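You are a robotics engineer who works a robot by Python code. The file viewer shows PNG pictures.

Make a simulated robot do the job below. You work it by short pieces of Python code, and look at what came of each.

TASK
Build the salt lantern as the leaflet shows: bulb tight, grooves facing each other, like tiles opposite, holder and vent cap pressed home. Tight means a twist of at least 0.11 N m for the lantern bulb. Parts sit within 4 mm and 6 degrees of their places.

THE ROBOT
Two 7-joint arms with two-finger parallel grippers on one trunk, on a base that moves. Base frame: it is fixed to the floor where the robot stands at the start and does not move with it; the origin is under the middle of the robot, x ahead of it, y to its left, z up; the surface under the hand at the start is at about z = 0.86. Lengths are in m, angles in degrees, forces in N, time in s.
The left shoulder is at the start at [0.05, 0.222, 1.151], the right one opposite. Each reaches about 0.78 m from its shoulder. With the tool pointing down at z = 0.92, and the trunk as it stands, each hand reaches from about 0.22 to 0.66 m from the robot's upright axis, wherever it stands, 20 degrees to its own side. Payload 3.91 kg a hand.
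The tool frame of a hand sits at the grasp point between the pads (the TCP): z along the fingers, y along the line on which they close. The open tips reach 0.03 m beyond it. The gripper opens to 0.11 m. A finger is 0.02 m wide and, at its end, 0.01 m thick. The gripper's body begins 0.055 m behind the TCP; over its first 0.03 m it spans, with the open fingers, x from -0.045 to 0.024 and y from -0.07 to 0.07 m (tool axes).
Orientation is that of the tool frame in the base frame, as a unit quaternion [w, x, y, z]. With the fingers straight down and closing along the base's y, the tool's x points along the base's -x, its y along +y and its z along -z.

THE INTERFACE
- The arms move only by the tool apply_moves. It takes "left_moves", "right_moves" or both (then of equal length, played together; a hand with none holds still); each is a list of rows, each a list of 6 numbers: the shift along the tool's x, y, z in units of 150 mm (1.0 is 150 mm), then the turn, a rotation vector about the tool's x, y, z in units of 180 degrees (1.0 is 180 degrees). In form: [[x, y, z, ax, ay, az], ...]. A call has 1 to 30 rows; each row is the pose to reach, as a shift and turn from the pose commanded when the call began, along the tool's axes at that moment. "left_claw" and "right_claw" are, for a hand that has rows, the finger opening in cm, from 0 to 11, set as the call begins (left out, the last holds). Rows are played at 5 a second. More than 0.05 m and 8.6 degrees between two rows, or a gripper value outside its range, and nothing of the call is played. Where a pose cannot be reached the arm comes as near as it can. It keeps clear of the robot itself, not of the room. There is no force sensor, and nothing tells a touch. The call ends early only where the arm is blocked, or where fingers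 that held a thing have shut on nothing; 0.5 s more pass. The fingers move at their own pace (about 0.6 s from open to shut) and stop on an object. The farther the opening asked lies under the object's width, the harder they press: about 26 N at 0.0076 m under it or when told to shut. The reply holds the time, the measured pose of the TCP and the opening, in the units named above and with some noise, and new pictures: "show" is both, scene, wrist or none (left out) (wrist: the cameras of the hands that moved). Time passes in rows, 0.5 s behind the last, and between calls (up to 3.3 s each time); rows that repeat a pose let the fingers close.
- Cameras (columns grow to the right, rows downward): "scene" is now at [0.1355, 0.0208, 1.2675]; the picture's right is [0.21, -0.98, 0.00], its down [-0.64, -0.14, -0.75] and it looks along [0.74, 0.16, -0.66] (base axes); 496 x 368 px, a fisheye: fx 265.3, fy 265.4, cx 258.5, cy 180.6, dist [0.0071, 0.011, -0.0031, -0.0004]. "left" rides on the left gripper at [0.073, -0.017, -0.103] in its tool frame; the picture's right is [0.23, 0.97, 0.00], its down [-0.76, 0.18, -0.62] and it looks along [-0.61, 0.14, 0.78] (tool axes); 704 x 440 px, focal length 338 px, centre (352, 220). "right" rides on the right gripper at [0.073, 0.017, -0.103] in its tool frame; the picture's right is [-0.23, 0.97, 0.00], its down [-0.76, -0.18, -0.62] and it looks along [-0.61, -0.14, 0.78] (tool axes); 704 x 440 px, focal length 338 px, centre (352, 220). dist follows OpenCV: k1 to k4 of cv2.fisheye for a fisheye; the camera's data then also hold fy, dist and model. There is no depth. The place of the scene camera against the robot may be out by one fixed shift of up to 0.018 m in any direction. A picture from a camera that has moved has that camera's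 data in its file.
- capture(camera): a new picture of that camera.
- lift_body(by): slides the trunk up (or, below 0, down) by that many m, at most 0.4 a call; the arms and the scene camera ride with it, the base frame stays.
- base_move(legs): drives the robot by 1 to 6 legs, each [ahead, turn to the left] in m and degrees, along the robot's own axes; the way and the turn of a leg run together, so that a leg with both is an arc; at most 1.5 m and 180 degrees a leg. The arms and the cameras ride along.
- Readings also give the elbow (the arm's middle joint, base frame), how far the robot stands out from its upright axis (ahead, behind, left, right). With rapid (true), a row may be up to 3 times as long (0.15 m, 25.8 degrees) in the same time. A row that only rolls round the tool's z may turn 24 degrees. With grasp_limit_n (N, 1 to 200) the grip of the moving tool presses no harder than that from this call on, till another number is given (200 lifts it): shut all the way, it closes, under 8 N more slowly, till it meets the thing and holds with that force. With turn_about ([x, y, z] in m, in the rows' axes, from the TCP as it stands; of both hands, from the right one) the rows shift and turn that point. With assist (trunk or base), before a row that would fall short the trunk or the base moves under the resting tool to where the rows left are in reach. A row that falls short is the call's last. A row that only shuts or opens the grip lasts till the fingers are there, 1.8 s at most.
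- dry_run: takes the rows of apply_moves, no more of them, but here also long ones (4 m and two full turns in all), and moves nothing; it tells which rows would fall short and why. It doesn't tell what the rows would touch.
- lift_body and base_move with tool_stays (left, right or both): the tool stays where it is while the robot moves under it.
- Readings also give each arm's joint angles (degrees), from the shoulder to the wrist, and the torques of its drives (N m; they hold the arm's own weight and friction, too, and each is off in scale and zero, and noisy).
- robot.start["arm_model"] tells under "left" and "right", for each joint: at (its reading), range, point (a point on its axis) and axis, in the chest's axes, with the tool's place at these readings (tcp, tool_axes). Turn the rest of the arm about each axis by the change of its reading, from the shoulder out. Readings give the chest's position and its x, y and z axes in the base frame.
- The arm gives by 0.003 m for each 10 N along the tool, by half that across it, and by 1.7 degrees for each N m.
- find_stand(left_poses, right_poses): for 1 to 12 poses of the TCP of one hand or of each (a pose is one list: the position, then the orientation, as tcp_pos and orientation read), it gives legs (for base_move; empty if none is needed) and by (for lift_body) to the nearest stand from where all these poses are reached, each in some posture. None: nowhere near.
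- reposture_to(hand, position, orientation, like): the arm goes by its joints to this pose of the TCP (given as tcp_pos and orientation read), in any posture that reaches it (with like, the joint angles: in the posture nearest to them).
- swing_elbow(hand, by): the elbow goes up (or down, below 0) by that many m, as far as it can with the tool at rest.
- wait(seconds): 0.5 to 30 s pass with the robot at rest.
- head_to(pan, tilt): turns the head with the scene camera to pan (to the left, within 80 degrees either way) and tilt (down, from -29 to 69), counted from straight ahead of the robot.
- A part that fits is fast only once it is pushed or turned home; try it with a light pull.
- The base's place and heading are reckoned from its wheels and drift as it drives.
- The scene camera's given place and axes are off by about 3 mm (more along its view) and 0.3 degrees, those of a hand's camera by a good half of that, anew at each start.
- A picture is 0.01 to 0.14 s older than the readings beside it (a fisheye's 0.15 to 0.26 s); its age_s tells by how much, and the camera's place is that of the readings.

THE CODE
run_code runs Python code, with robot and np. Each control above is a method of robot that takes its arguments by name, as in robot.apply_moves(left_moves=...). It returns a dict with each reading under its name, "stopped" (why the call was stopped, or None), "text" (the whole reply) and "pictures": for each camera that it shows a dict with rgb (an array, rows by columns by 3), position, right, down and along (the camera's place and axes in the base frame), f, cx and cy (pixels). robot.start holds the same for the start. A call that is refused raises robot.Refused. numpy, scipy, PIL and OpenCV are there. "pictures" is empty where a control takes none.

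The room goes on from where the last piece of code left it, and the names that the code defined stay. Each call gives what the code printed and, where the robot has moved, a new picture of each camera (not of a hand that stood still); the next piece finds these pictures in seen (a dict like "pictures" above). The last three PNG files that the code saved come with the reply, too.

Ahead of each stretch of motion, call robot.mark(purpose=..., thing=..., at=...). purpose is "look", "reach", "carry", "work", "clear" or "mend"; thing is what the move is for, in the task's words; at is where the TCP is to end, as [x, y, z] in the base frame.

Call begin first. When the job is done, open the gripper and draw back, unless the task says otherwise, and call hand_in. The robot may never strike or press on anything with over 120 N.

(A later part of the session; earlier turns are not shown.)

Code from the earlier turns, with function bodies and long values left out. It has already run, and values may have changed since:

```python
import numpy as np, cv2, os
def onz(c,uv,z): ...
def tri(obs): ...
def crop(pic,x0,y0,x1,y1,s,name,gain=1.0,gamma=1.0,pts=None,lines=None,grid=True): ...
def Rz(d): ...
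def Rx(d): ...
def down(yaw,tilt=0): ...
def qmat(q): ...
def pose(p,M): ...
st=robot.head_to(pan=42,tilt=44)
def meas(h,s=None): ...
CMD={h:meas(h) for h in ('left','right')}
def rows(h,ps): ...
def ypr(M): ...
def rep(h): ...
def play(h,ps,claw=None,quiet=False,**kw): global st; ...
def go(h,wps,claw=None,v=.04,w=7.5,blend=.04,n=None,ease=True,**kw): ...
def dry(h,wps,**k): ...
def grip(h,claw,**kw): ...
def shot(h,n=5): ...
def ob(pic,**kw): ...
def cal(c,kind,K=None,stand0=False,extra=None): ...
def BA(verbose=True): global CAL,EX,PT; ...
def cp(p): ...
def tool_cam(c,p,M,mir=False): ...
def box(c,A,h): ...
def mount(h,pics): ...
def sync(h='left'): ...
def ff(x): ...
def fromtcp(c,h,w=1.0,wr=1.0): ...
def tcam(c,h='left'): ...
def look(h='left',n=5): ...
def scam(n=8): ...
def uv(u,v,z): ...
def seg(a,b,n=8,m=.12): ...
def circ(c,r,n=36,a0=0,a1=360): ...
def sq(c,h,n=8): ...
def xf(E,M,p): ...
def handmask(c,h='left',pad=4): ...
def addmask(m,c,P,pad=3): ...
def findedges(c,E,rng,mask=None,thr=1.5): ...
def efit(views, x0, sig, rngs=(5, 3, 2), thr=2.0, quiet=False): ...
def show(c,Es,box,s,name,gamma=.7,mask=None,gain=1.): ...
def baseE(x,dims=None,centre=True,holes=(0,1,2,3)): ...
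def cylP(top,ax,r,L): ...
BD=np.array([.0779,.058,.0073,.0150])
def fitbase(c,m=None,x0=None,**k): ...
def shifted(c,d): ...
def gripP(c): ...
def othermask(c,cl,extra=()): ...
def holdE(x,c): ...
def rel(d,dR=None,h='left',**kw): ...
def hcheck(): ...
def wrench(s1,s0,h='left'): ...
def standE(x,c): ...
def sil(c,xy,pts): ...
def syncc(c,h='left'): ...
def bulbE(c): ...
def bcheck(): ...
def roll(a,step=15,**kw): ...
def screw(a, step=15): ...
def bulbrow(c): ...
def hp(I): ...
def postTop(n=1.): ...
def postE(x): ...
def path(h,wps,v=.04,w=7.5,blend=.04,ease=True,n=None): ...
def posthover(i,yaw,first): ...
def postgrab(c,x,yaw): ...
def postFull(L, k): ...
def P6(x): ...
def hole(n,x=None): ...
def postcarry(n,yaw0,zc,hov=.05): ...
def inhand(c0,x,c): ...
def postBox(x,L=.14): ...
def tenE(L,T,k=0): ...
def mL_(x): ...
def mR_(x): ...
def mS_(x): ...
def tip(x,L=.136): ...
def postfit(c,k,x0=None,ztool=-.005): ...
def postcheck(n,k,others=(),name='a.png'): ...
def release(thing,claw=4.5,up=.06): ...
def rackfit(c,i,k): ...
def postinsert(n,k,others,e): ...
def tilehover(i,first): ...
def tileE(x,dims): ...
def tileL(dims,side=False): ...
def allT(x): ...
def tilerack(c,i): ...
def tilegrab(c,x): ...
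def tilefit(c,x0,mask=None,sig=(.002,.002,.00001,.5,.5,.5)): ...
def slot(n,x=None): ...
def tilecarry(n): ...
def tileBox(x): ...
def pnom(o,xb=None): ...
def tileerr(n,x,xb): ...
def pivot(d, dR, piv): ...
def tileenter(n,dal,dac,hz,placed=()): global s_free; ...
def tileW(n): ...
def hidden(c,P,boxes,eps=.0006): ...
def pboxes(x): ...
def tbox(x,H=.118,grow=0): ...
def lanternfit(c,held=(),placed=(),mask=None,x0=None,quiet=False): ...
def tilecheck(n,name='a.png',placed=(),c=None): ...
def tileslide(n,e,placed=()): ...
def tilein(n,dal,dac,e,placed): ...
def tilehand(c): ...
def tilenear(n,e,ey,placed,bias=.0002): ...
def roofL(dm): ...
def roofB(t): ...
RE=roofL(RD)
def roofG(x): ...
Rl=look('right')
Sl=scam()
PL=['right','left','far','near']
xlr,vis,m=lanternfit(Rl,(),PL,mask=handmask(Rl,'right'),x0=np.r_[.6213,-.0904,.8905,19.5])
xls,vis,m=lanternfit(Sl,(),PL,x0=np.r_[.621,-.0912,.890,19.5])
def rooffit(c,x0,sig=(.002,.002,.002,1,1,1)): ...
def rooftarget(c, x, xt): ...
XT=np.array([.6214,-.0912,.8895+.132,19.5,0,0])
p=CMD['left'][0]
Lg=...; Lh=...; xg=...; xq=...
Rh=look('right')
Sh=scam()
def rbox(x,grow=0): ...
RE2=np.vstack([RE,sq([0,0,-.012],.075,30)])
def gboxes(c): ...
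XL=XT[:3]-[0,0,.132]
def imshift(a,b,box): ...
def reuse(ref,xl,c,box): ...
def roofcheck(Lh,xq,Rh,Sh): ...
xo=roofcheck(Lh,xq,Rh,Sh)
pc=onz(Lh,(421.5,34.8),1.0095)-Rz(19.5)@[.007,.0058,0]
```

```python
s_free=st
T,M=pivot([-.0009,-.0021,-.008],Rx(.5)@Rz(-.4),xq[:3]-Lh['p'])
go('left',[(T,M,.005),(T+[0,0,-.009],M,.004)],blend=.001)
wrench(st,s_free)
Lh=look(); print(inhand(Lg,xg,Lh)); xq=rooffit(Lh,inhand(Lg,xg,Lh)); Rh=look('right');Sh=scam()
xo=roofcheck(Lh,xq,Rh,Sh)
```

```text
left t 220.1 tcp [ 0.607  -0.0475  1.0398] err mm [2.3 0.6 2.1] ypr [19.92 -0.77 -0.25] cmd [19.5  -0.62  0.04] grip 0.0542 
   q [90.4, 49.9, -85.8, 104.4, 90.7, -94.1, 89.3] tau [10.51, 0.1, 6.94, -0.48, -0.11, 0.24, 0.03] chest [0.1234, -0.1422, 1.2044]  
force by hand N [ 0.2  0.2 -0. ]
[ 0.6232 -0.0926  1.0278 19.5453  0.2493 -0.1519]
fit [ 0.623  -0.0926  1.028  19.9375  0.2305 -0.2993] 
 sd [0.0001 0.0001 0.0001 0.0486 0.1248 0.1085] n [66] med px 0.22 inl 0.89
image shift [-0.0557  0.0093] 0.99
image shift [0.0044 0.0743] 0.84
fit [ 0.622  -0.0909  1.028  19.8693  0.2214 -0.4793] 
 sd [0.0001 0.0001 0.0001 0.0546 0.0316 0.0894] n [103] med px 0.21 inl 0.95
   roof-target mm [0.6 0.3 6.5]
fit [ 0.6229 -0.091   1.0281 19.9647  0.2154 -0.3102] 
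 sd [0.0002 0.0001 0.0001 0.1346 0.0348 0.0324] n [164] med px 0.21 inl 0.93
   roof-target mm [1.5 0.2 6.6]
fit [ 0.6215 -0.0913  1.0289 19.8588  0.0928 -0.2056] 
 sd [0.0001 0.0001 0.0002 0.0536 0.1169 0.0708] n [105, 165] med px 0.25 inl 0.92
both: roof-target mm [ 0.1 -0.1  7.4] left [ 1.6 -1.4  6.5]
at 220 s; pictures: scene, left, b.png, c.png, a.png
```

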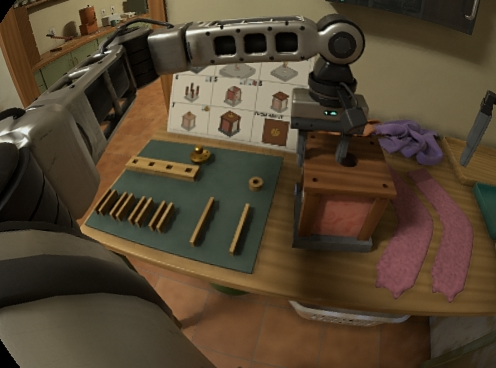

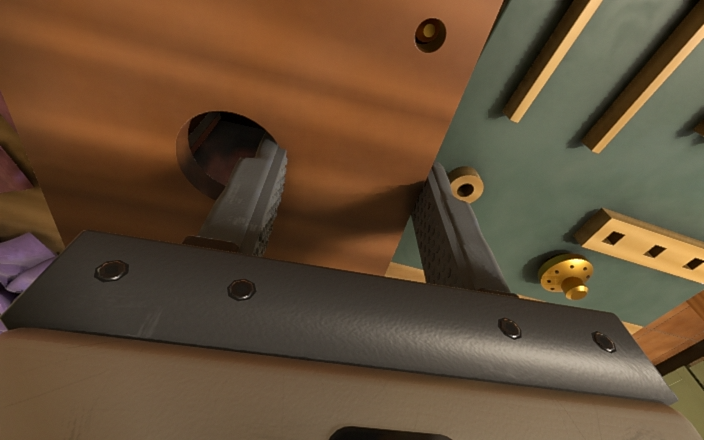

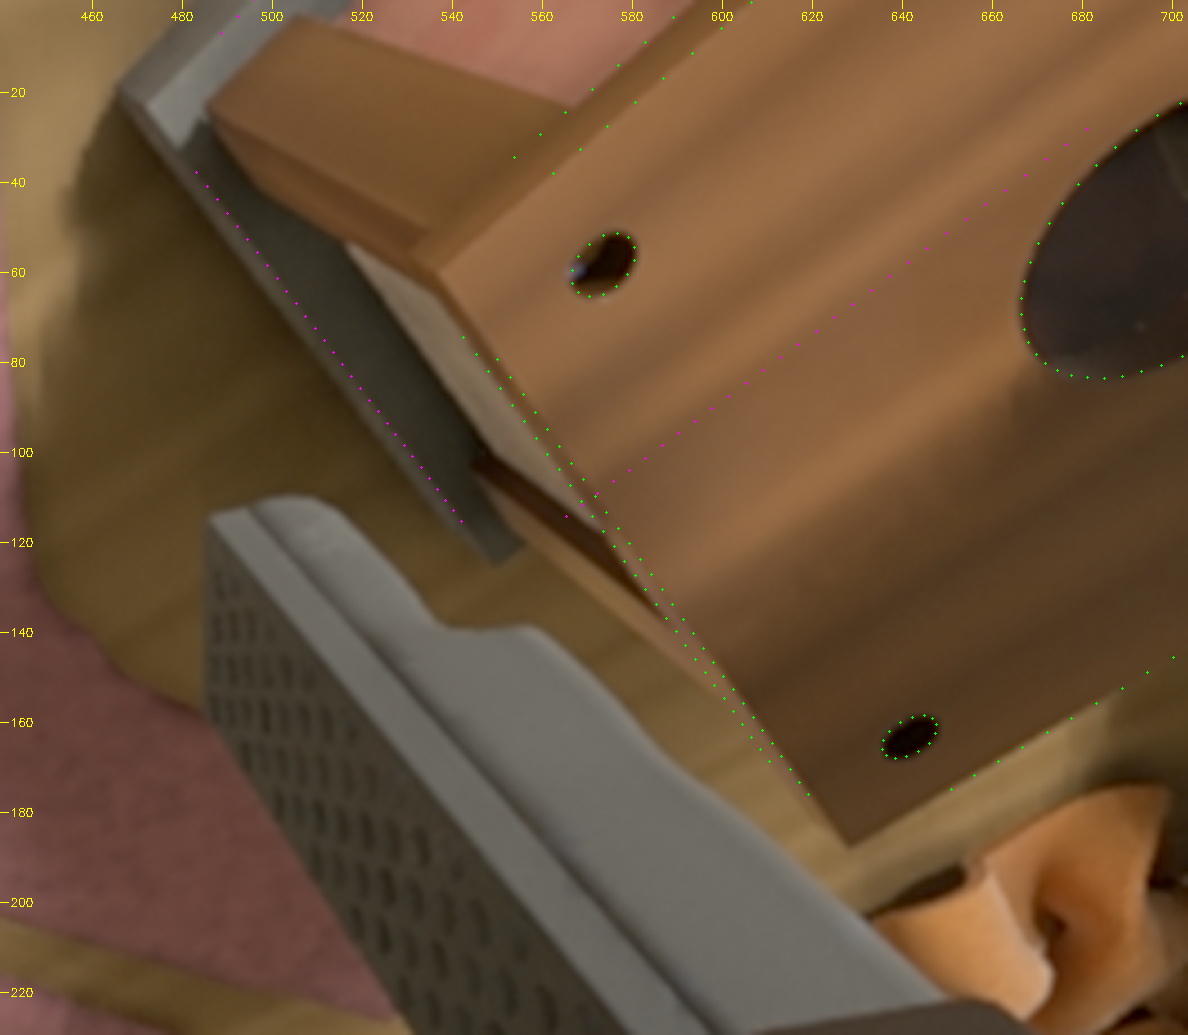

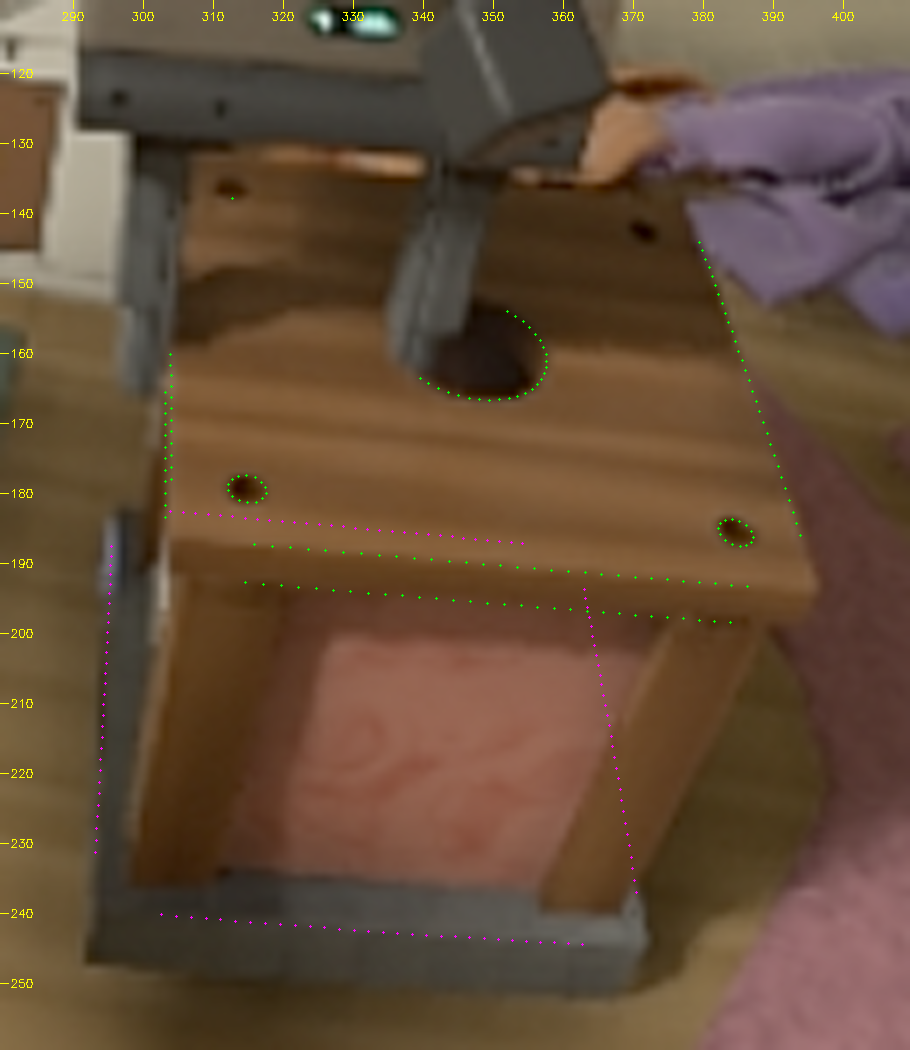

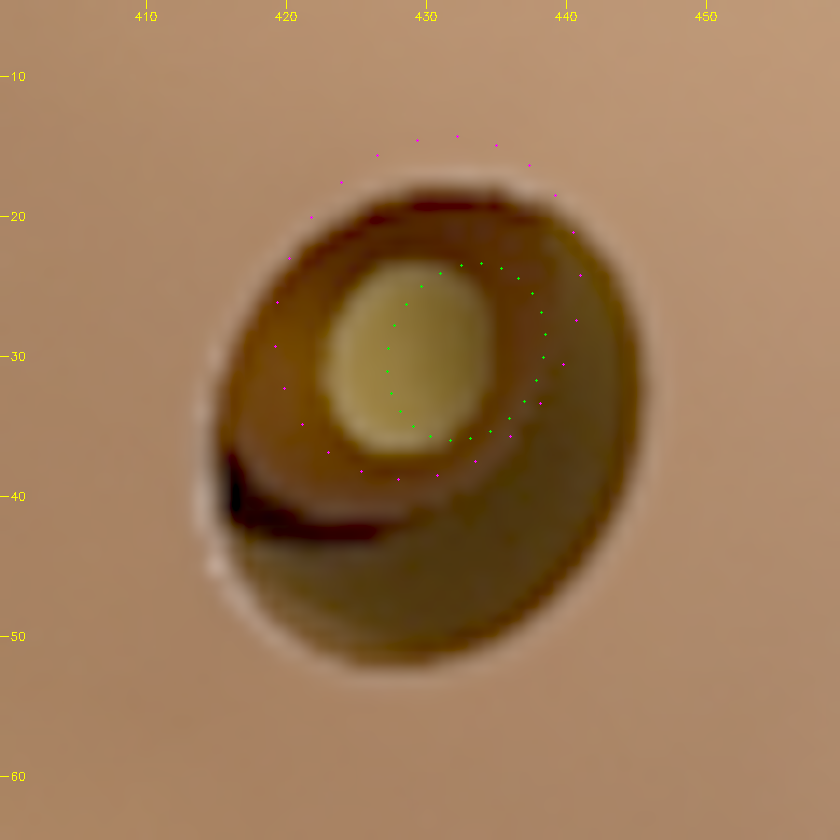

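```python
rel([0,0,-.0078],v=.004); wrench(st,s_free)
Lh=look(); print(inhand(Lg,xg,Lh)); xq=rooffit(Lh,inhand(Lg,xg,Lh)); Rh=look('right');Sh=scam()
xo=roofcheck(Lh,xq,Rh,Sh)
```

```text
left t 220.9 tcp [ 0.6061 -0.0464  1.0353] err mm [1.4 1.7 5.4] ypr [20.04 -0.32 -0.17] cmd [19.5  -0.62  0.04] grip 0.0542 
   q [89.7, 49.9, -85.9, 104.2, 90.4, -93.6, 89.1] tau [8.68, -0.65, 5.45, -0.14, -0.2, 0.23, 0.1] chest [0.1231, -0.1423, 1.2045]  
force by hand N [ 0.5  0.2 -4.9]
[ 0.6223 -0.0915  1.0232 19.6076  0.1897  0.2549]
fit [ 0.6221 -0.0915  1.0234 20.0081  0.1957  0.2333] 
 sd [0.0001 0.0001 0.0001 0.048  0.1169 0.1023] n [68] med px 0.23 inl 0.88
image shift [0.0202 0.0385] 0.99
image shift [0.0217 0.0744] 0.85
fit [ 0.6213 -0.0911  1.0234 19.9441  0.1899  0.2266] 
 sd [0.0001 0.0001 0.0001 0.0571 0.0304 0.0292] n [100] med px 0.19 inl 0.93
   roof-target mm [-0.1  0.1  1.9]
fit [ 0.6193 -0.0905  1.0257 20.1627  0.1924  0.2253] 
 sd [0.0006 0.0001 0.0005 0.1453 0.03   0.0312] n [160] med px 0.18 inl 0.93
   roof-target mm [-2.1  0.7  4.2]
fit [ 0.6213 -0.0911  1.0235 19.8759  0.0367  0.2763] 
 sd [0.0001 0.0001 0.0002 0.0588 0.1217 0.0713] n [101, 159] med px 0.22 inl 0.90
both: roof-target mm [-0.1  0.1  2. ] left [ 0.7 -0.3  1.9]
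at 221 s; pictures: scene, left, b.png, c.png, a.png
```

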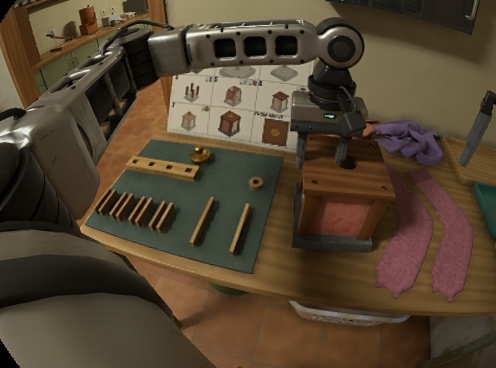

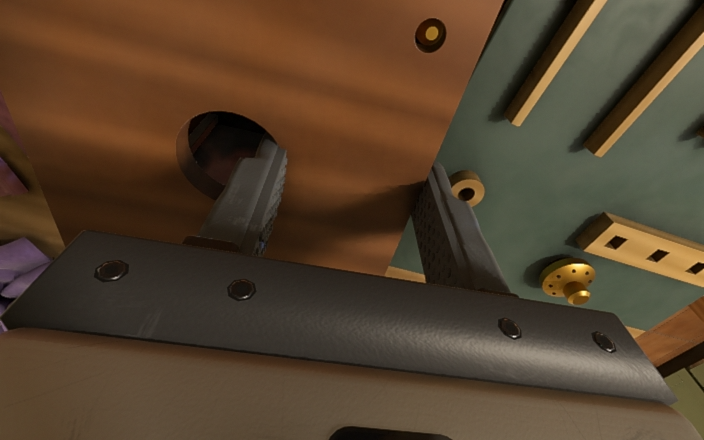

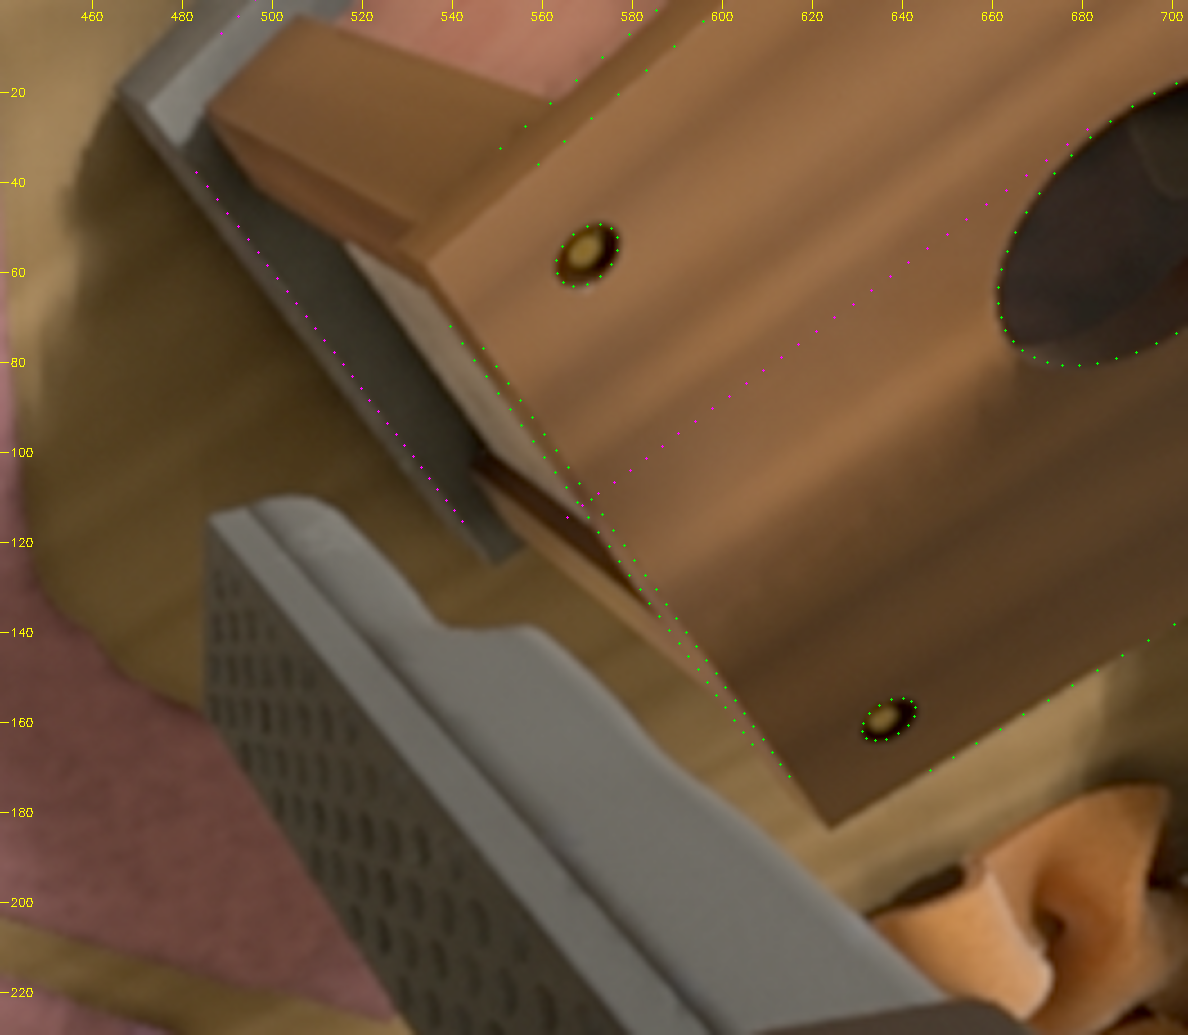

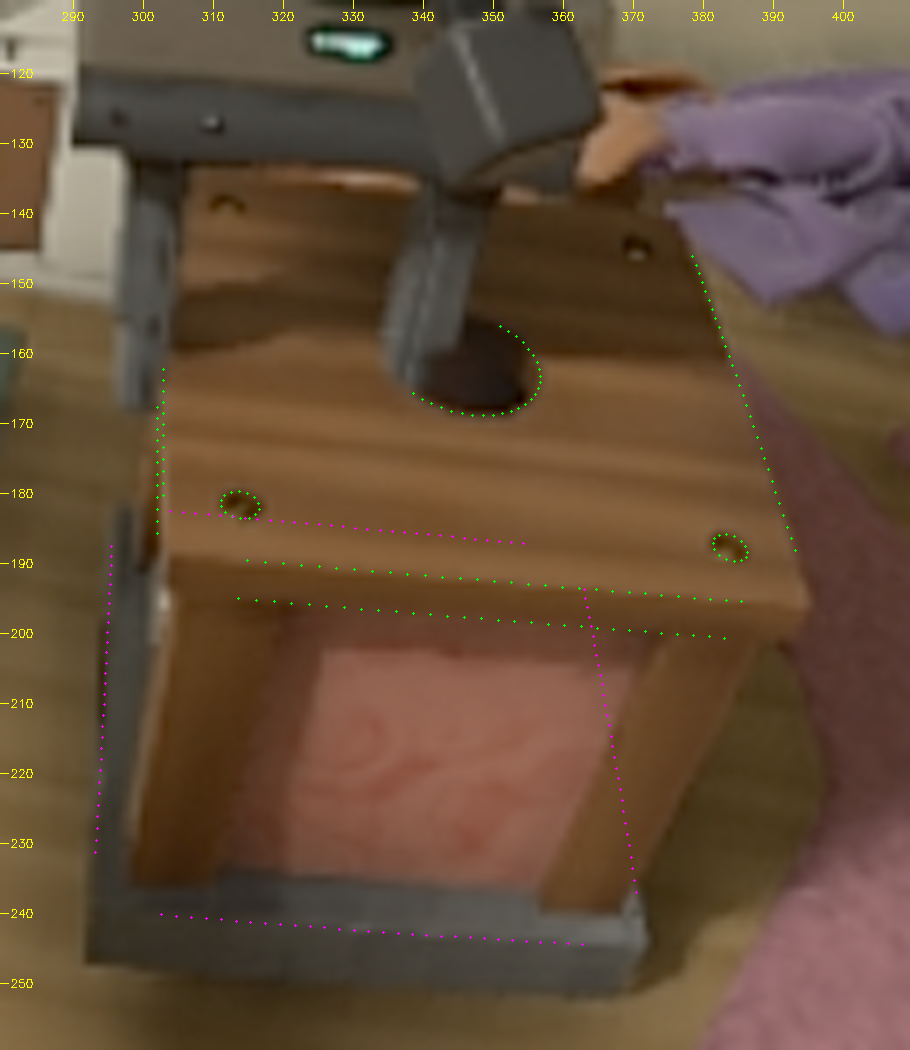

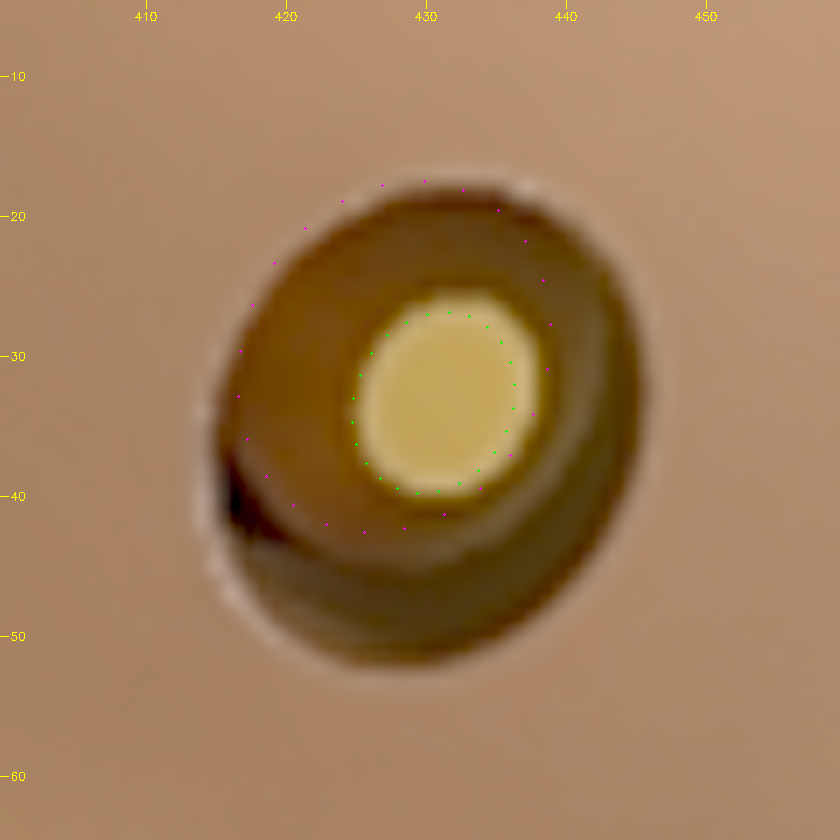

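```python
import inspect
print(CMD['left'][0], ypr(CMD['left'][1]))
print(st['text'][:1500])
L=look('left')
from PIL import Image
Image.fromarray(L['rgb']).save('L.png')
S=scam()
Image.fromarray(S['rgb']).resize((992,736),Image.LANCZOS).save('S.png')
```

```text
[ 0.6047 -0.0481  1.0299] [19.5  -0.62  0.04]
time_s: 220.9
left_tcp_pos: [0.6061, -0.0464, 1.0353]
left_orientation: [0.003, -0.174, 0.985, -0.001]
left_grip_width: 0.0542
left_joint angles: [89.7, 49.9, -85.9, 104.2, 90.4, -93.6, 89.1]
left_joint torques: [8.68, -0.65, 5.45, -0.14, -0.2, 0.23, 0.1]
left_elbow: [0.4846, 0.2141, 1.2047]
right_tcp_pos: [0.5346, -0.3022, 1.1679]
right_orientation: [0.0, 0.13, 0.991, 0.0]
right_grip_width: 0.11
right_joint angles: [101.4, 19.3, -76.1, 87.3, -79.7, 107.9, -109.0]
right_joint torques: [13.49, -0.14, 5.77, -0.76, -0.01, -0.15, -0.16]
right_elbow: [0.3644, -0.5195, 1.2669]
left joints allow a turn about the tool's z of: [260.0, -80.0]
trunk travel left (down, up): [-0.447, 0.036]
robot x, y, heading: [0.1202, -0.1409, -14.9]
stands out: [0.493, 0.293, 0.501, 0.368]
chest position: [0.1231, -0.1423, 1.2045]
chest axes: [[0.9665, -0.2566, 0.0002], [0.2566, 0.9665, 0.0001], [-0.0002, -0.0001, 1.0]]
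head pan, tilt: [41.9, 44.0]
at 221 s; pictures: L.png, S.png
```

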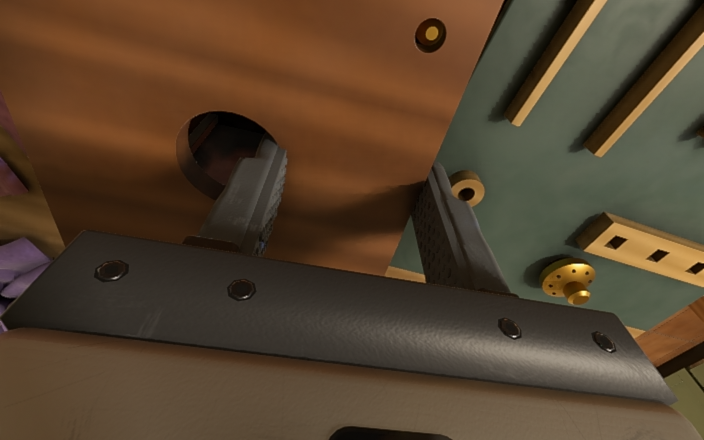

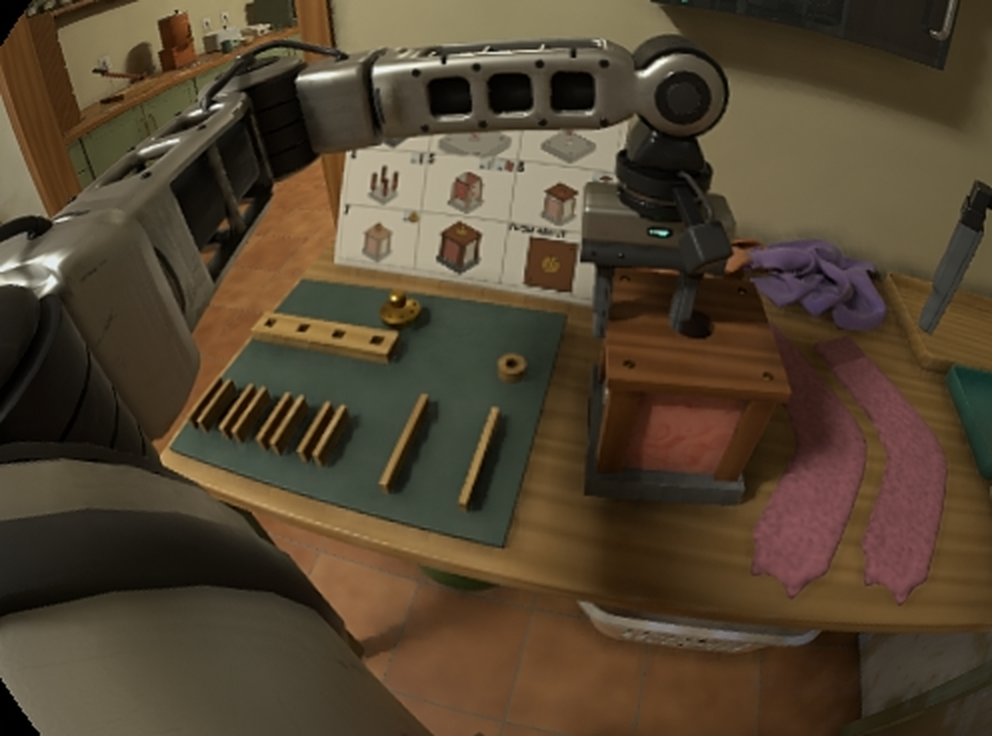

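```python
Lb=L
La=release('roof',7.2)
print(st['text'][:400])
Image.fromarray(La['rgb']).save('L.png')
print(CMD['left'][0], ypr(CMD['left'][1]))
```

```text
left t 221.5 tcp [ 0.6056 -0.0471  1.0318] err mm [0.9 1.  1.9] ypr [20.04 -0.32 -0.17] cmd [19.5  -0.62  0.04] grip 0.0721 
   q [89.4, 49.9, -86.1, 104.2, 90.2, -93.3, 89.1] tau [10.2, 0.23, 6.41, -0.06, -0.07, 0.19, 0.07] chest [0.1233, -0.1422, 1.2043]  
time_s: 221.5
left_tcp_pos: [0.6056, -0.0471, 1.0318]
left_orientation: [0.003, -0.174, 0.985, -0.001]
left_grip_width: 0.0721
left_joint angles: [89.4, 49.9, -86.1, 104.2, 90.2, -93.3, 89.1]
left_joint torques: [10.2, 0.23, 6.41, -0.06, -0.07, 0.19, 0.07]
left_elbow: [0.4836, 0.2157, 1.2048]
right_tcp_pos: [0.5348, -0.3022, 1.1676]
right_orientation: [0.0, 0.13, 0.991, 0.0]
right_grip_width: 0.11
[ 0.6056 -0.0471  1.0318] [20.03 -0.32 -0.17]
at 222 s; pictures: scene, left, L.png
```

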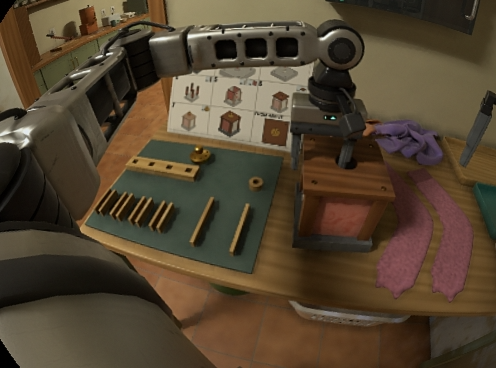

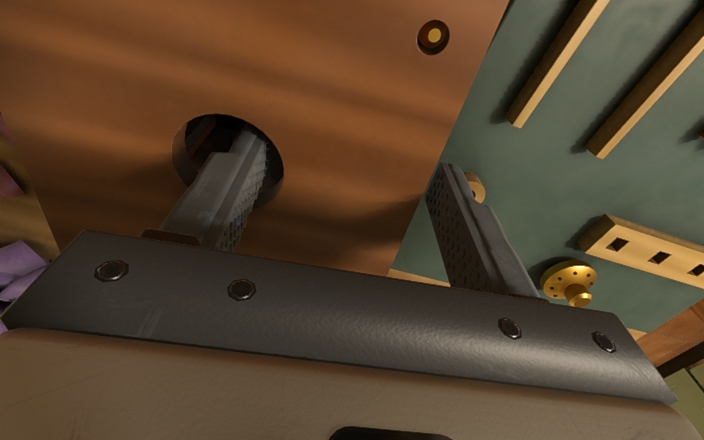

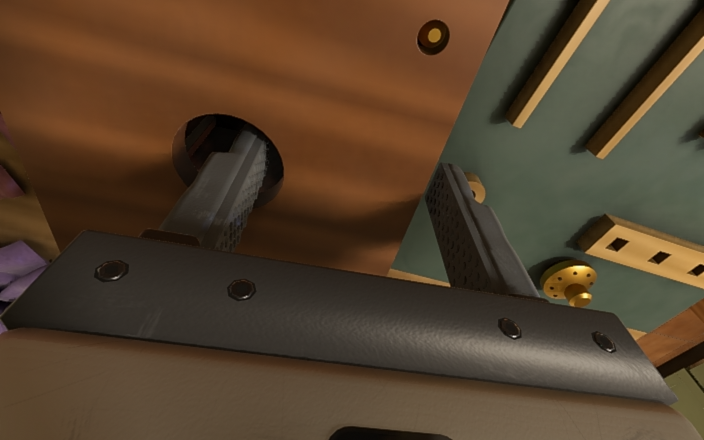

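```python
xro=rooffit(La,[.6213,-.0911,1.0235,19.9,0,0])
print({k:np.round(v,4) for k,v in PT.items() if k.startswith('ch') or k=='knob'})
C=np.array([PT['ch%d'%i] for i in range(1,7)])
A=np.c_[2*C[:,:2],np.ones(6)]; s=np.linalg.lstsq(A,(C[:,:2]**2).sum(1),rcond=None)[0]; cc=s[:2]; print(cc,np.sqrt(s[2]+cc@cc))
print(np.degrees(np.arctan2(*(C[:,:2]-cc).T[::-1])), np.degrees(np.arctan2(*(C[:,:2]-cc).T[::-1]))%45)
crop(La,520,235,620,325,10,'a.png',gamma=.7)
S=scam(); crop(S,160,80,305,180,7,'b.png')
p0,M0=CMD['left']
W=[(p0+[0,0,.055],None),(np.array([.625,.10,1.085]),down(17)),(np.array([.653,.268,.99]),down(13.6))]
dry('left',W)
```

```text
fit [ 0.6212 -0.092   1.023  19.8406 -0.4062  0.2673] 
 sd [0.     0.0001 0.0001 0.0492 0.1359 0.1244] n [71] med px 0.25 inl 0.73
{'knob': array([0.6535, 0.2674, 0.9132]), 'ch1': array([0.6391, 0.2535, 0.8911]), 'ch2': array([0.6335, 0.268 , 0.8911]), 'ch3': array([0.6395, 0.2821, 0.8912]), 'ch4': array([0.6537, 0.2878, 0.8913]), 'ch5': array([0.668 , 0.2817, 0.8914]), 'ch6': array([0.6737, 0.2672, 0.8911])}
[0.6536 0.2676] 0.02014694541571773
[-135.7523  178.8919  134.039    89.7259   44.4183   -1.3098] [44.2477 43.8919 44.039  44.7259 44.4183 43.6902]
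12 rows; every row is in reach
at 222 s; pictures: scene, a.png, b.png
```

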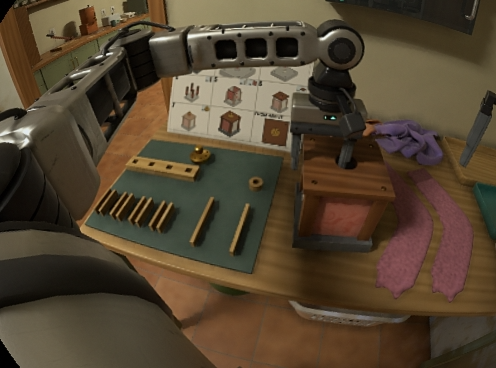

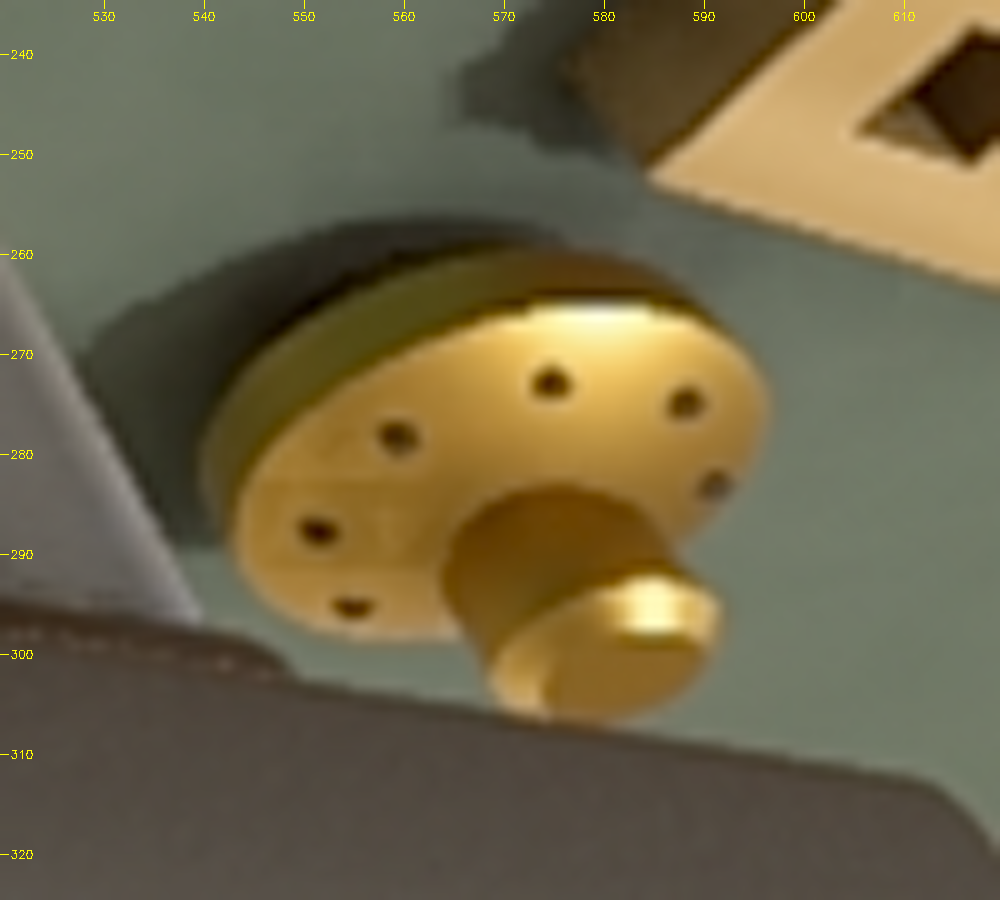

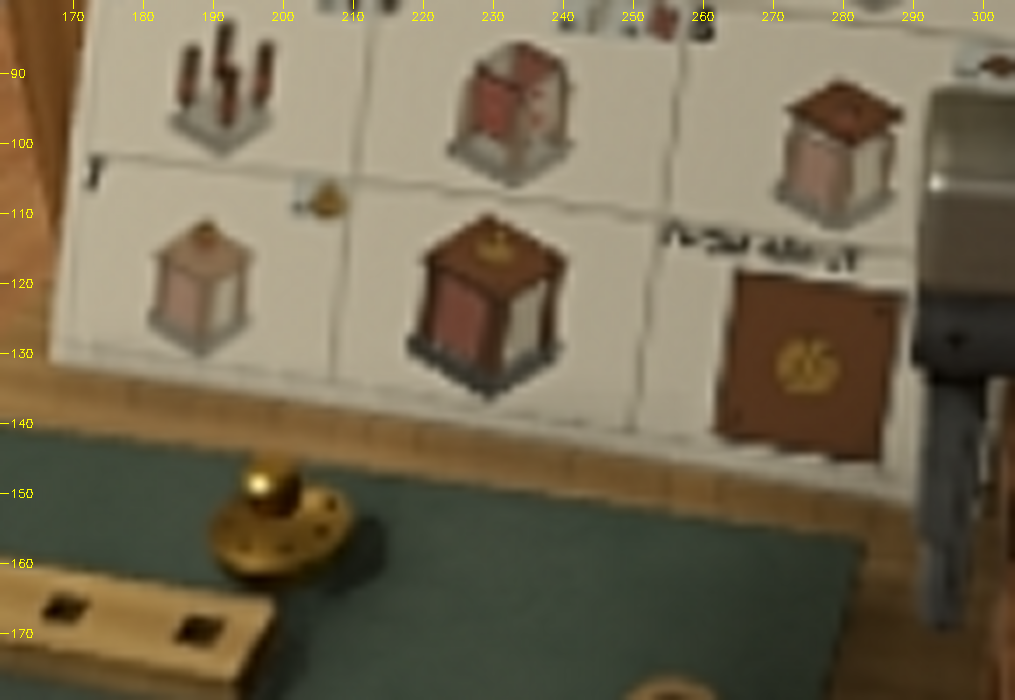

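```python
p0,M0=CMD['left']
W=[(p0+[0,0,.06],None,.025),(np.array([.628,.10,1.085]),down(12)),(np.array([.6535,.2675,1.01]),down(2)),(np.array([.6535,.2675,.962]),down(2),.02)]
ps=path('left',W,.04,7.5,.025)
print(np.round([p for p,M in ps],4))
dry('left',W)
robot.mark(purpose='reach',thing='vent cap',at=[.6535,.2675,.925])
go('left',W,blend=.025)
Lc=look(); Image.fromarray(Lc['rgb']).save('L.png')
```

```text
[[ 0.6056 -0.0471  1.0435]
 [ 0.6056 -0.0471  1.0671]
 [ 0.6069 -0.0387  1.0871]
 [ 0.6109 -0.012   1.0902]
 [ 0.6166  0.0251  1.0885]
 [ 0.6223  0.0623  1.0867]
 [ 0.6278  0.0989  1.0829]
 [ 0.6331  0.1334  1.07  ]
 [ 0.6383  0.1674  1.0548]
 [ 0.6434  0.2014  1.0396]
 [ 0.6486  0.2354  1.0244]
 [ 0.6521  0.2585  1.0107]
 [ 0.6535  0.2672  0.9913]
 [ 0.6535  0.2675  0.9714]
 [ 0.6535  0.2675  0.9634]
 [ 0.6535  0.2675  0.962 ]]
16 rows; every row is in reach
left t 225.1 tcp [0.6556 0.2666 0.9614] err mm [ 2.1 -0.9 -0.6] ypr [ 2.06 -0.23  0.22] cmd [2. 0. 0.] grip 0.0721 
   q [79.5, 79.2, -87.5, 79.3, 89.3, -81.8, 17.0] tau [6.94, 2.27, 6.22, -0.49, 0.02, 0.11, -0.02] chest [0.1233, -0.1422, 1.2046]
at 225 s; pictures: scene, left, L.png
```

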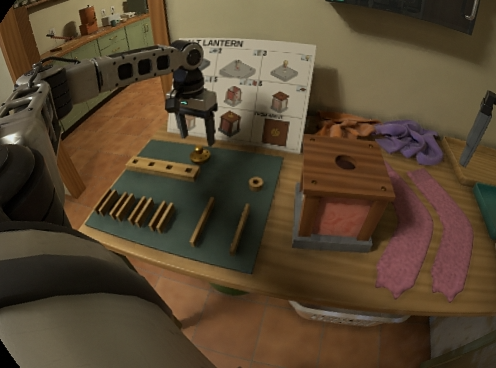

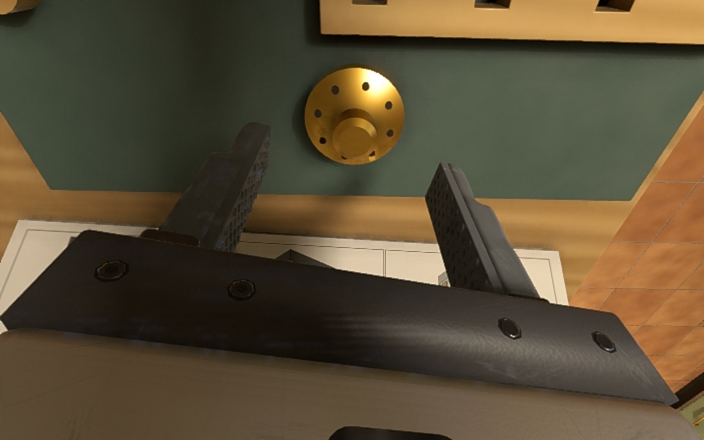

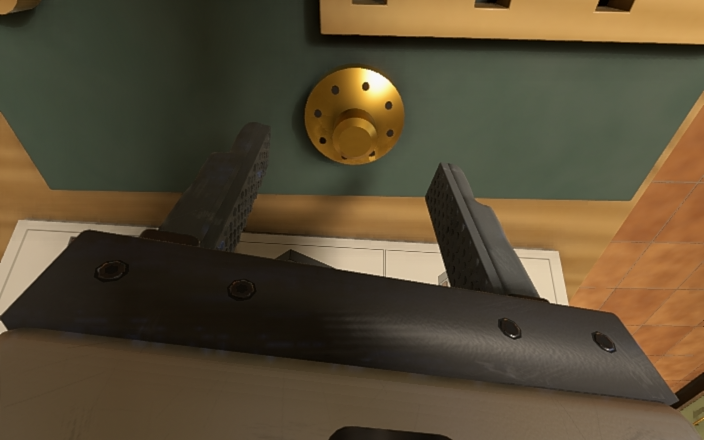

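```python
c0=np.array([.6536,.2676,0])
E=[circ(c0+[0,0,.913],.0075,32),circ(c0+[0,0,.910],.010,32),circ(c0+[0,0,.893],.010,32),circ(c0+[0,0,.891],.020,8),circ(c0+[0,0,.888],.026,48)]
show(Lc,E,(295,55,415,175),8.5,'a.png')
crop(Lc,295,55,415,175,8.5,'b.png',gamma=.7)
show(La,E+[circ(c0+[0,0,.882],.026,48)],(520,235,620,325),10,'c.png')
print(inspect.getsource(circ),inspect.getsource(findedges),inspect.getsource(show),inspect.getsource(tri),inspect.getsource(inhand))
```

```text
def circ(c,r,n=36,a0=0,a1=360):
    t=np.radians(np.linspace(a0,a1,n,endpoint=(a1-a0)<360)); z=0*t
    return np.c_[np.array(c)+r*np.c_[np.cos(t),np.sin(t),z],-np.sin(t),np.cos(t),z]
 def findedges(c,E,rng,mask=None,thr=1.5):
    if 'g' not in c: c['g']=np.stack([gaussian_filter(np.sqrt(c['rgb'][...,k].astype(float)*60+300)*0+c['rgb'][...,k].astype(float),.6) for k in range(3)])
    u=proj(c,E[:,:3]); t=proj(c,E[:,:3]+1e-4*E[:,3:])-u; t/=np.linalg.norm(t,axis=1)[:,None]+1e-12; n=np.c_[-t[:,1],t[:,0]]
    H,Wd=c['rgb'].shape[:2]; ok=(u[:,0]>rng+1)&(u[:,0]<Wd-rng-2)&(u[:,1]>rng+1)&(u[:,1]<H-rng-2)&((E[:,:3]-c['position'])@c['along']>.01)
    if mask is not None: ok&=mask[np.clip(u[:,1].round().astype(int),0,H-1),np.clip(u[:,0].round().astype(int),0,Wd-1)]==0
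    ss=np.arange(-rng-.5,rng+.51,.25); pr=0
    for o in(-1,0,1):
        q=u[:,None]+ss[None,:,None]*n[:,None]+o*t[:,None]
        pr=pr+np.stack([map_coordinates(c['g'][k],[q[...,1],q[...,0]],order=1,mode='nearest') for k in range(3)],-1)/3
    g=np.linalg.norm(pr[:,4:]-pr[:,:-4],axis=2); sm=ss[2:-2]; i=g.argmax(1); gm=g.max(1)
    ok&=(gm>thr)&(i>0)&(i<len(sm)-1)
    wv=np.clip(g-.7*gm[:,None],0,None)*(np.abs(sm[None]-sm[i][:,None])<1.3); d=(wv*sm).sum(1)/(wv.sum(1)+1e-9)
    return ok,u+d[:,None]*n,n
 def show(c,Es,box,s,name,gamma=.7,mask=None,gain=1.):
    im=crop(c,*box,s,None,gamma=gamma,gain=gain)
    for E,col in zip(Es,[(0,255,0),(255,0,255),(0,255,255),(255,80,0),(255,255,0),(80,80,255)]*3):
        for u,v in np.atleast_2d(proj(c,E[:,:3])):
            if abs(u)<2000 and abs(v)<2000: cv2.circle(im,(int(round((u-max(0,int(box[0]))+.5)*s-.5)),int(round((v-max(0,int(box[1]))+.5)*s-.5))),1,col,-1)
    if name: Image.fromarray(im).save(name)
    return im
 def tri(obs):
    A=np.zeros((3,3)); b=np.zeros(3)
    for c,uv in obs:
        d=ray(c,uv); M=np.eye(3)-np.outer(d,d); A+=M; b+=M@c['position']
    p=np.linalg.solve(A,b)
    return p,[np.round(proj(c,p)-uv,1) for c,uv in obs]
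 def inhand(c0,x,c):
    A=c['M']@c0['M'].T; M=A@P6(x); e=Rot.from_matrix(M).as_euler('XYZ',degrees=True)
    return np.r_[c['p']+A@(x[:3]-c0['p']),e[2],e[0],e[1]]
at 225 s; pictures: a.png, b.png, c.png
```

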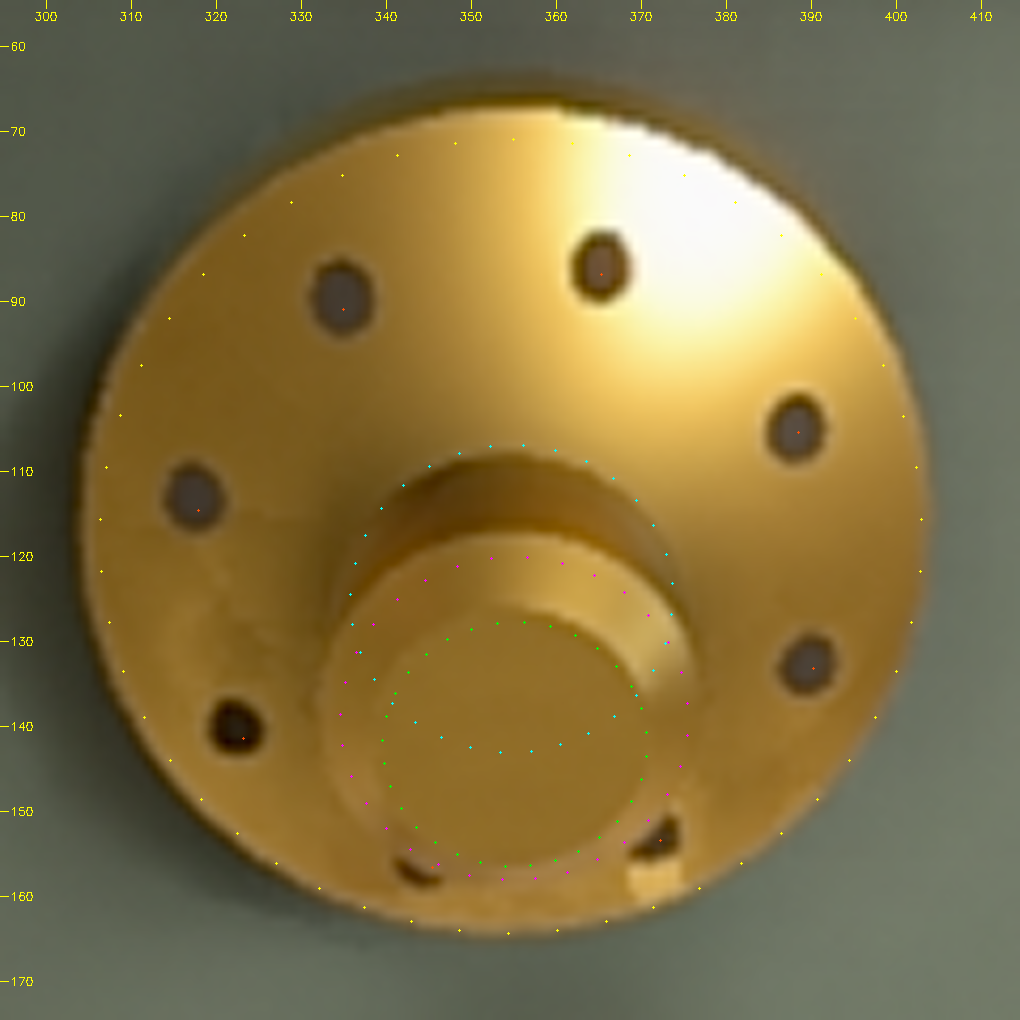

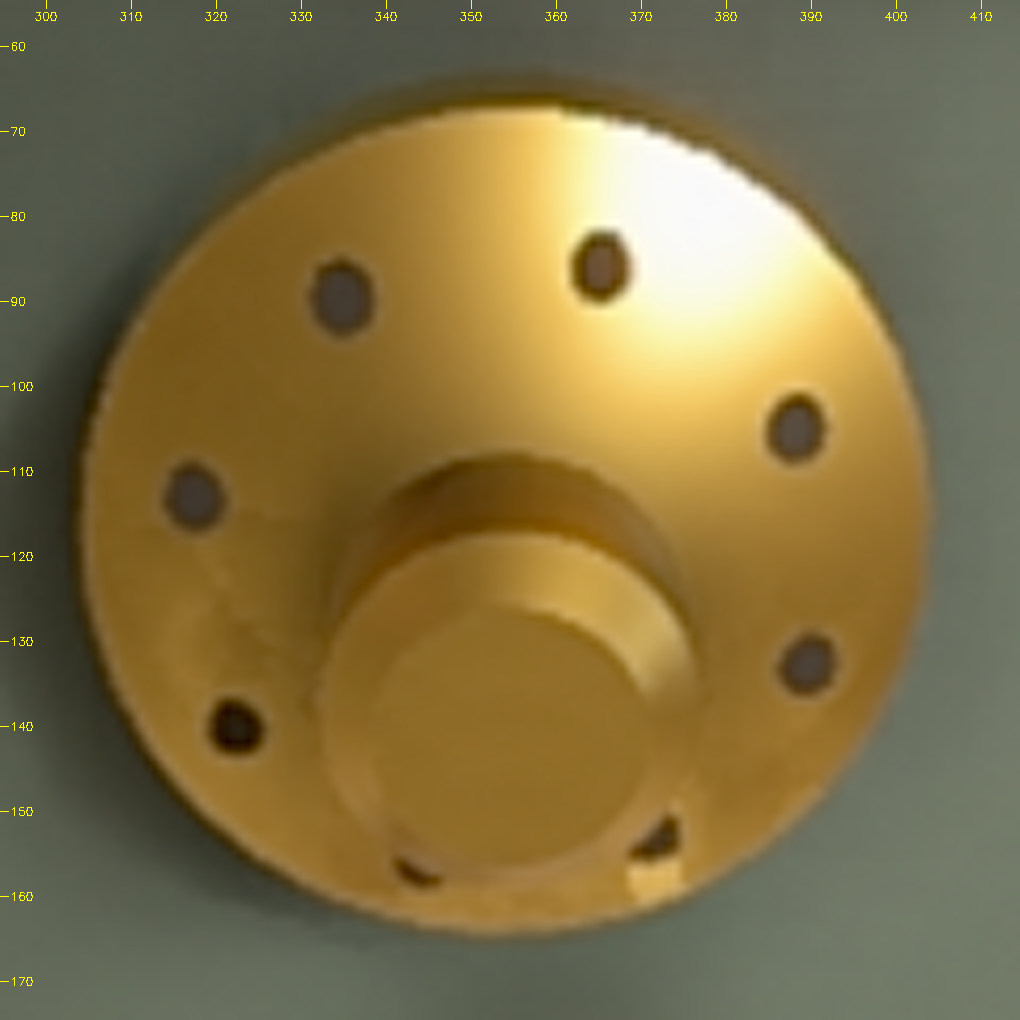

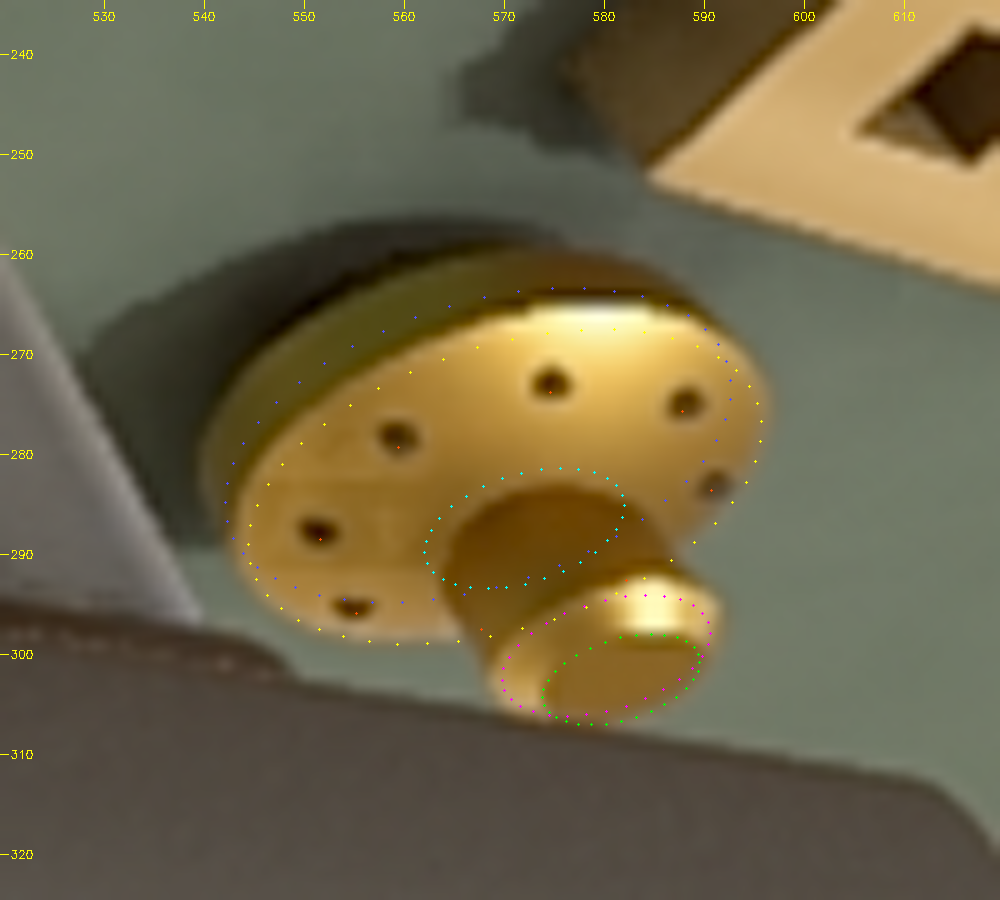

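```python
def capE(q,view='L'):
    # q: r_top,z_top,r_k,z_k,z_cone,r_f,z_f,z_fb ; origin = flange underside z=0
    rt,zt,rk,zk,zc,rf,zf=q
    a=180 if view=='L' else 250
    E=[circ([0,0,zt],rt,14,a-55,a+55),circ([0,0,zk],rk,20,a-80,a+80),circ([0,0,zc],rk,12,a-45,a+45),circ([0,0,zf],rf,48)]
    if view!='L': E.append(circ([0,0,0],rf,14,a-55,a+55))
    return np.vstack(E)
def dots(rd,zd,yaw):
    return np.array([[rd*np.cos(t),rd*np.sin(t),zd] for t in np.radians(yaw+45*np.arange(8))])
def dotE(rd,zd,yaw,idx):
    D=dots(rd,zd,yaw); return np.vstack([circ(D[i],.002,8) for i in idx])
x0=[.6533,.2674,.879, .008,.034,.011,.031,.018,.027,.007, 0,0]
mA=lambda x: xf(capE(x[3:10],'L'),np.eye(3),x[:3])
mB=lambda x: xf(capE(x[3:10],'B'),np.eye(3),x[:3]+[x[10],x[11],0])
xc=efit([(Lc,mA,None),(La,mB,handmask(La))],x0,[.001,.001,.001]+[.001]*7+[.0007,.0007],rngs=(3,2,1.5))
show(Lc,[mA(xc)],(295,55,415,175),8.5,'a.png'); show(La,[mB(xc)],(520,235,620,325),10,'c.png')
print(Lc['p'],ypr(Lc['M']),CMD['left'][0])
```

```text
fit [ 0.6534  0.2672  0.8779  0.0081  0.0354  0.0109  0.0317  0.019   0.027   0.0088 -0.0003 -0.0003] 
 sd [0.0002 0.0001 0.0006 0.0001 0.0004 0.0001 0.0003 0.0003 0.0001 0.0002 0.0001 0.0007] n [93, 71] med px 0.14 inl 0.99
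[0.6556 0.2666 0.9614] [ 2.05 -0.26  0.19] [0.6535 0.2675 0.962 ]
at 225 s; pictures: a.png, c.png
```

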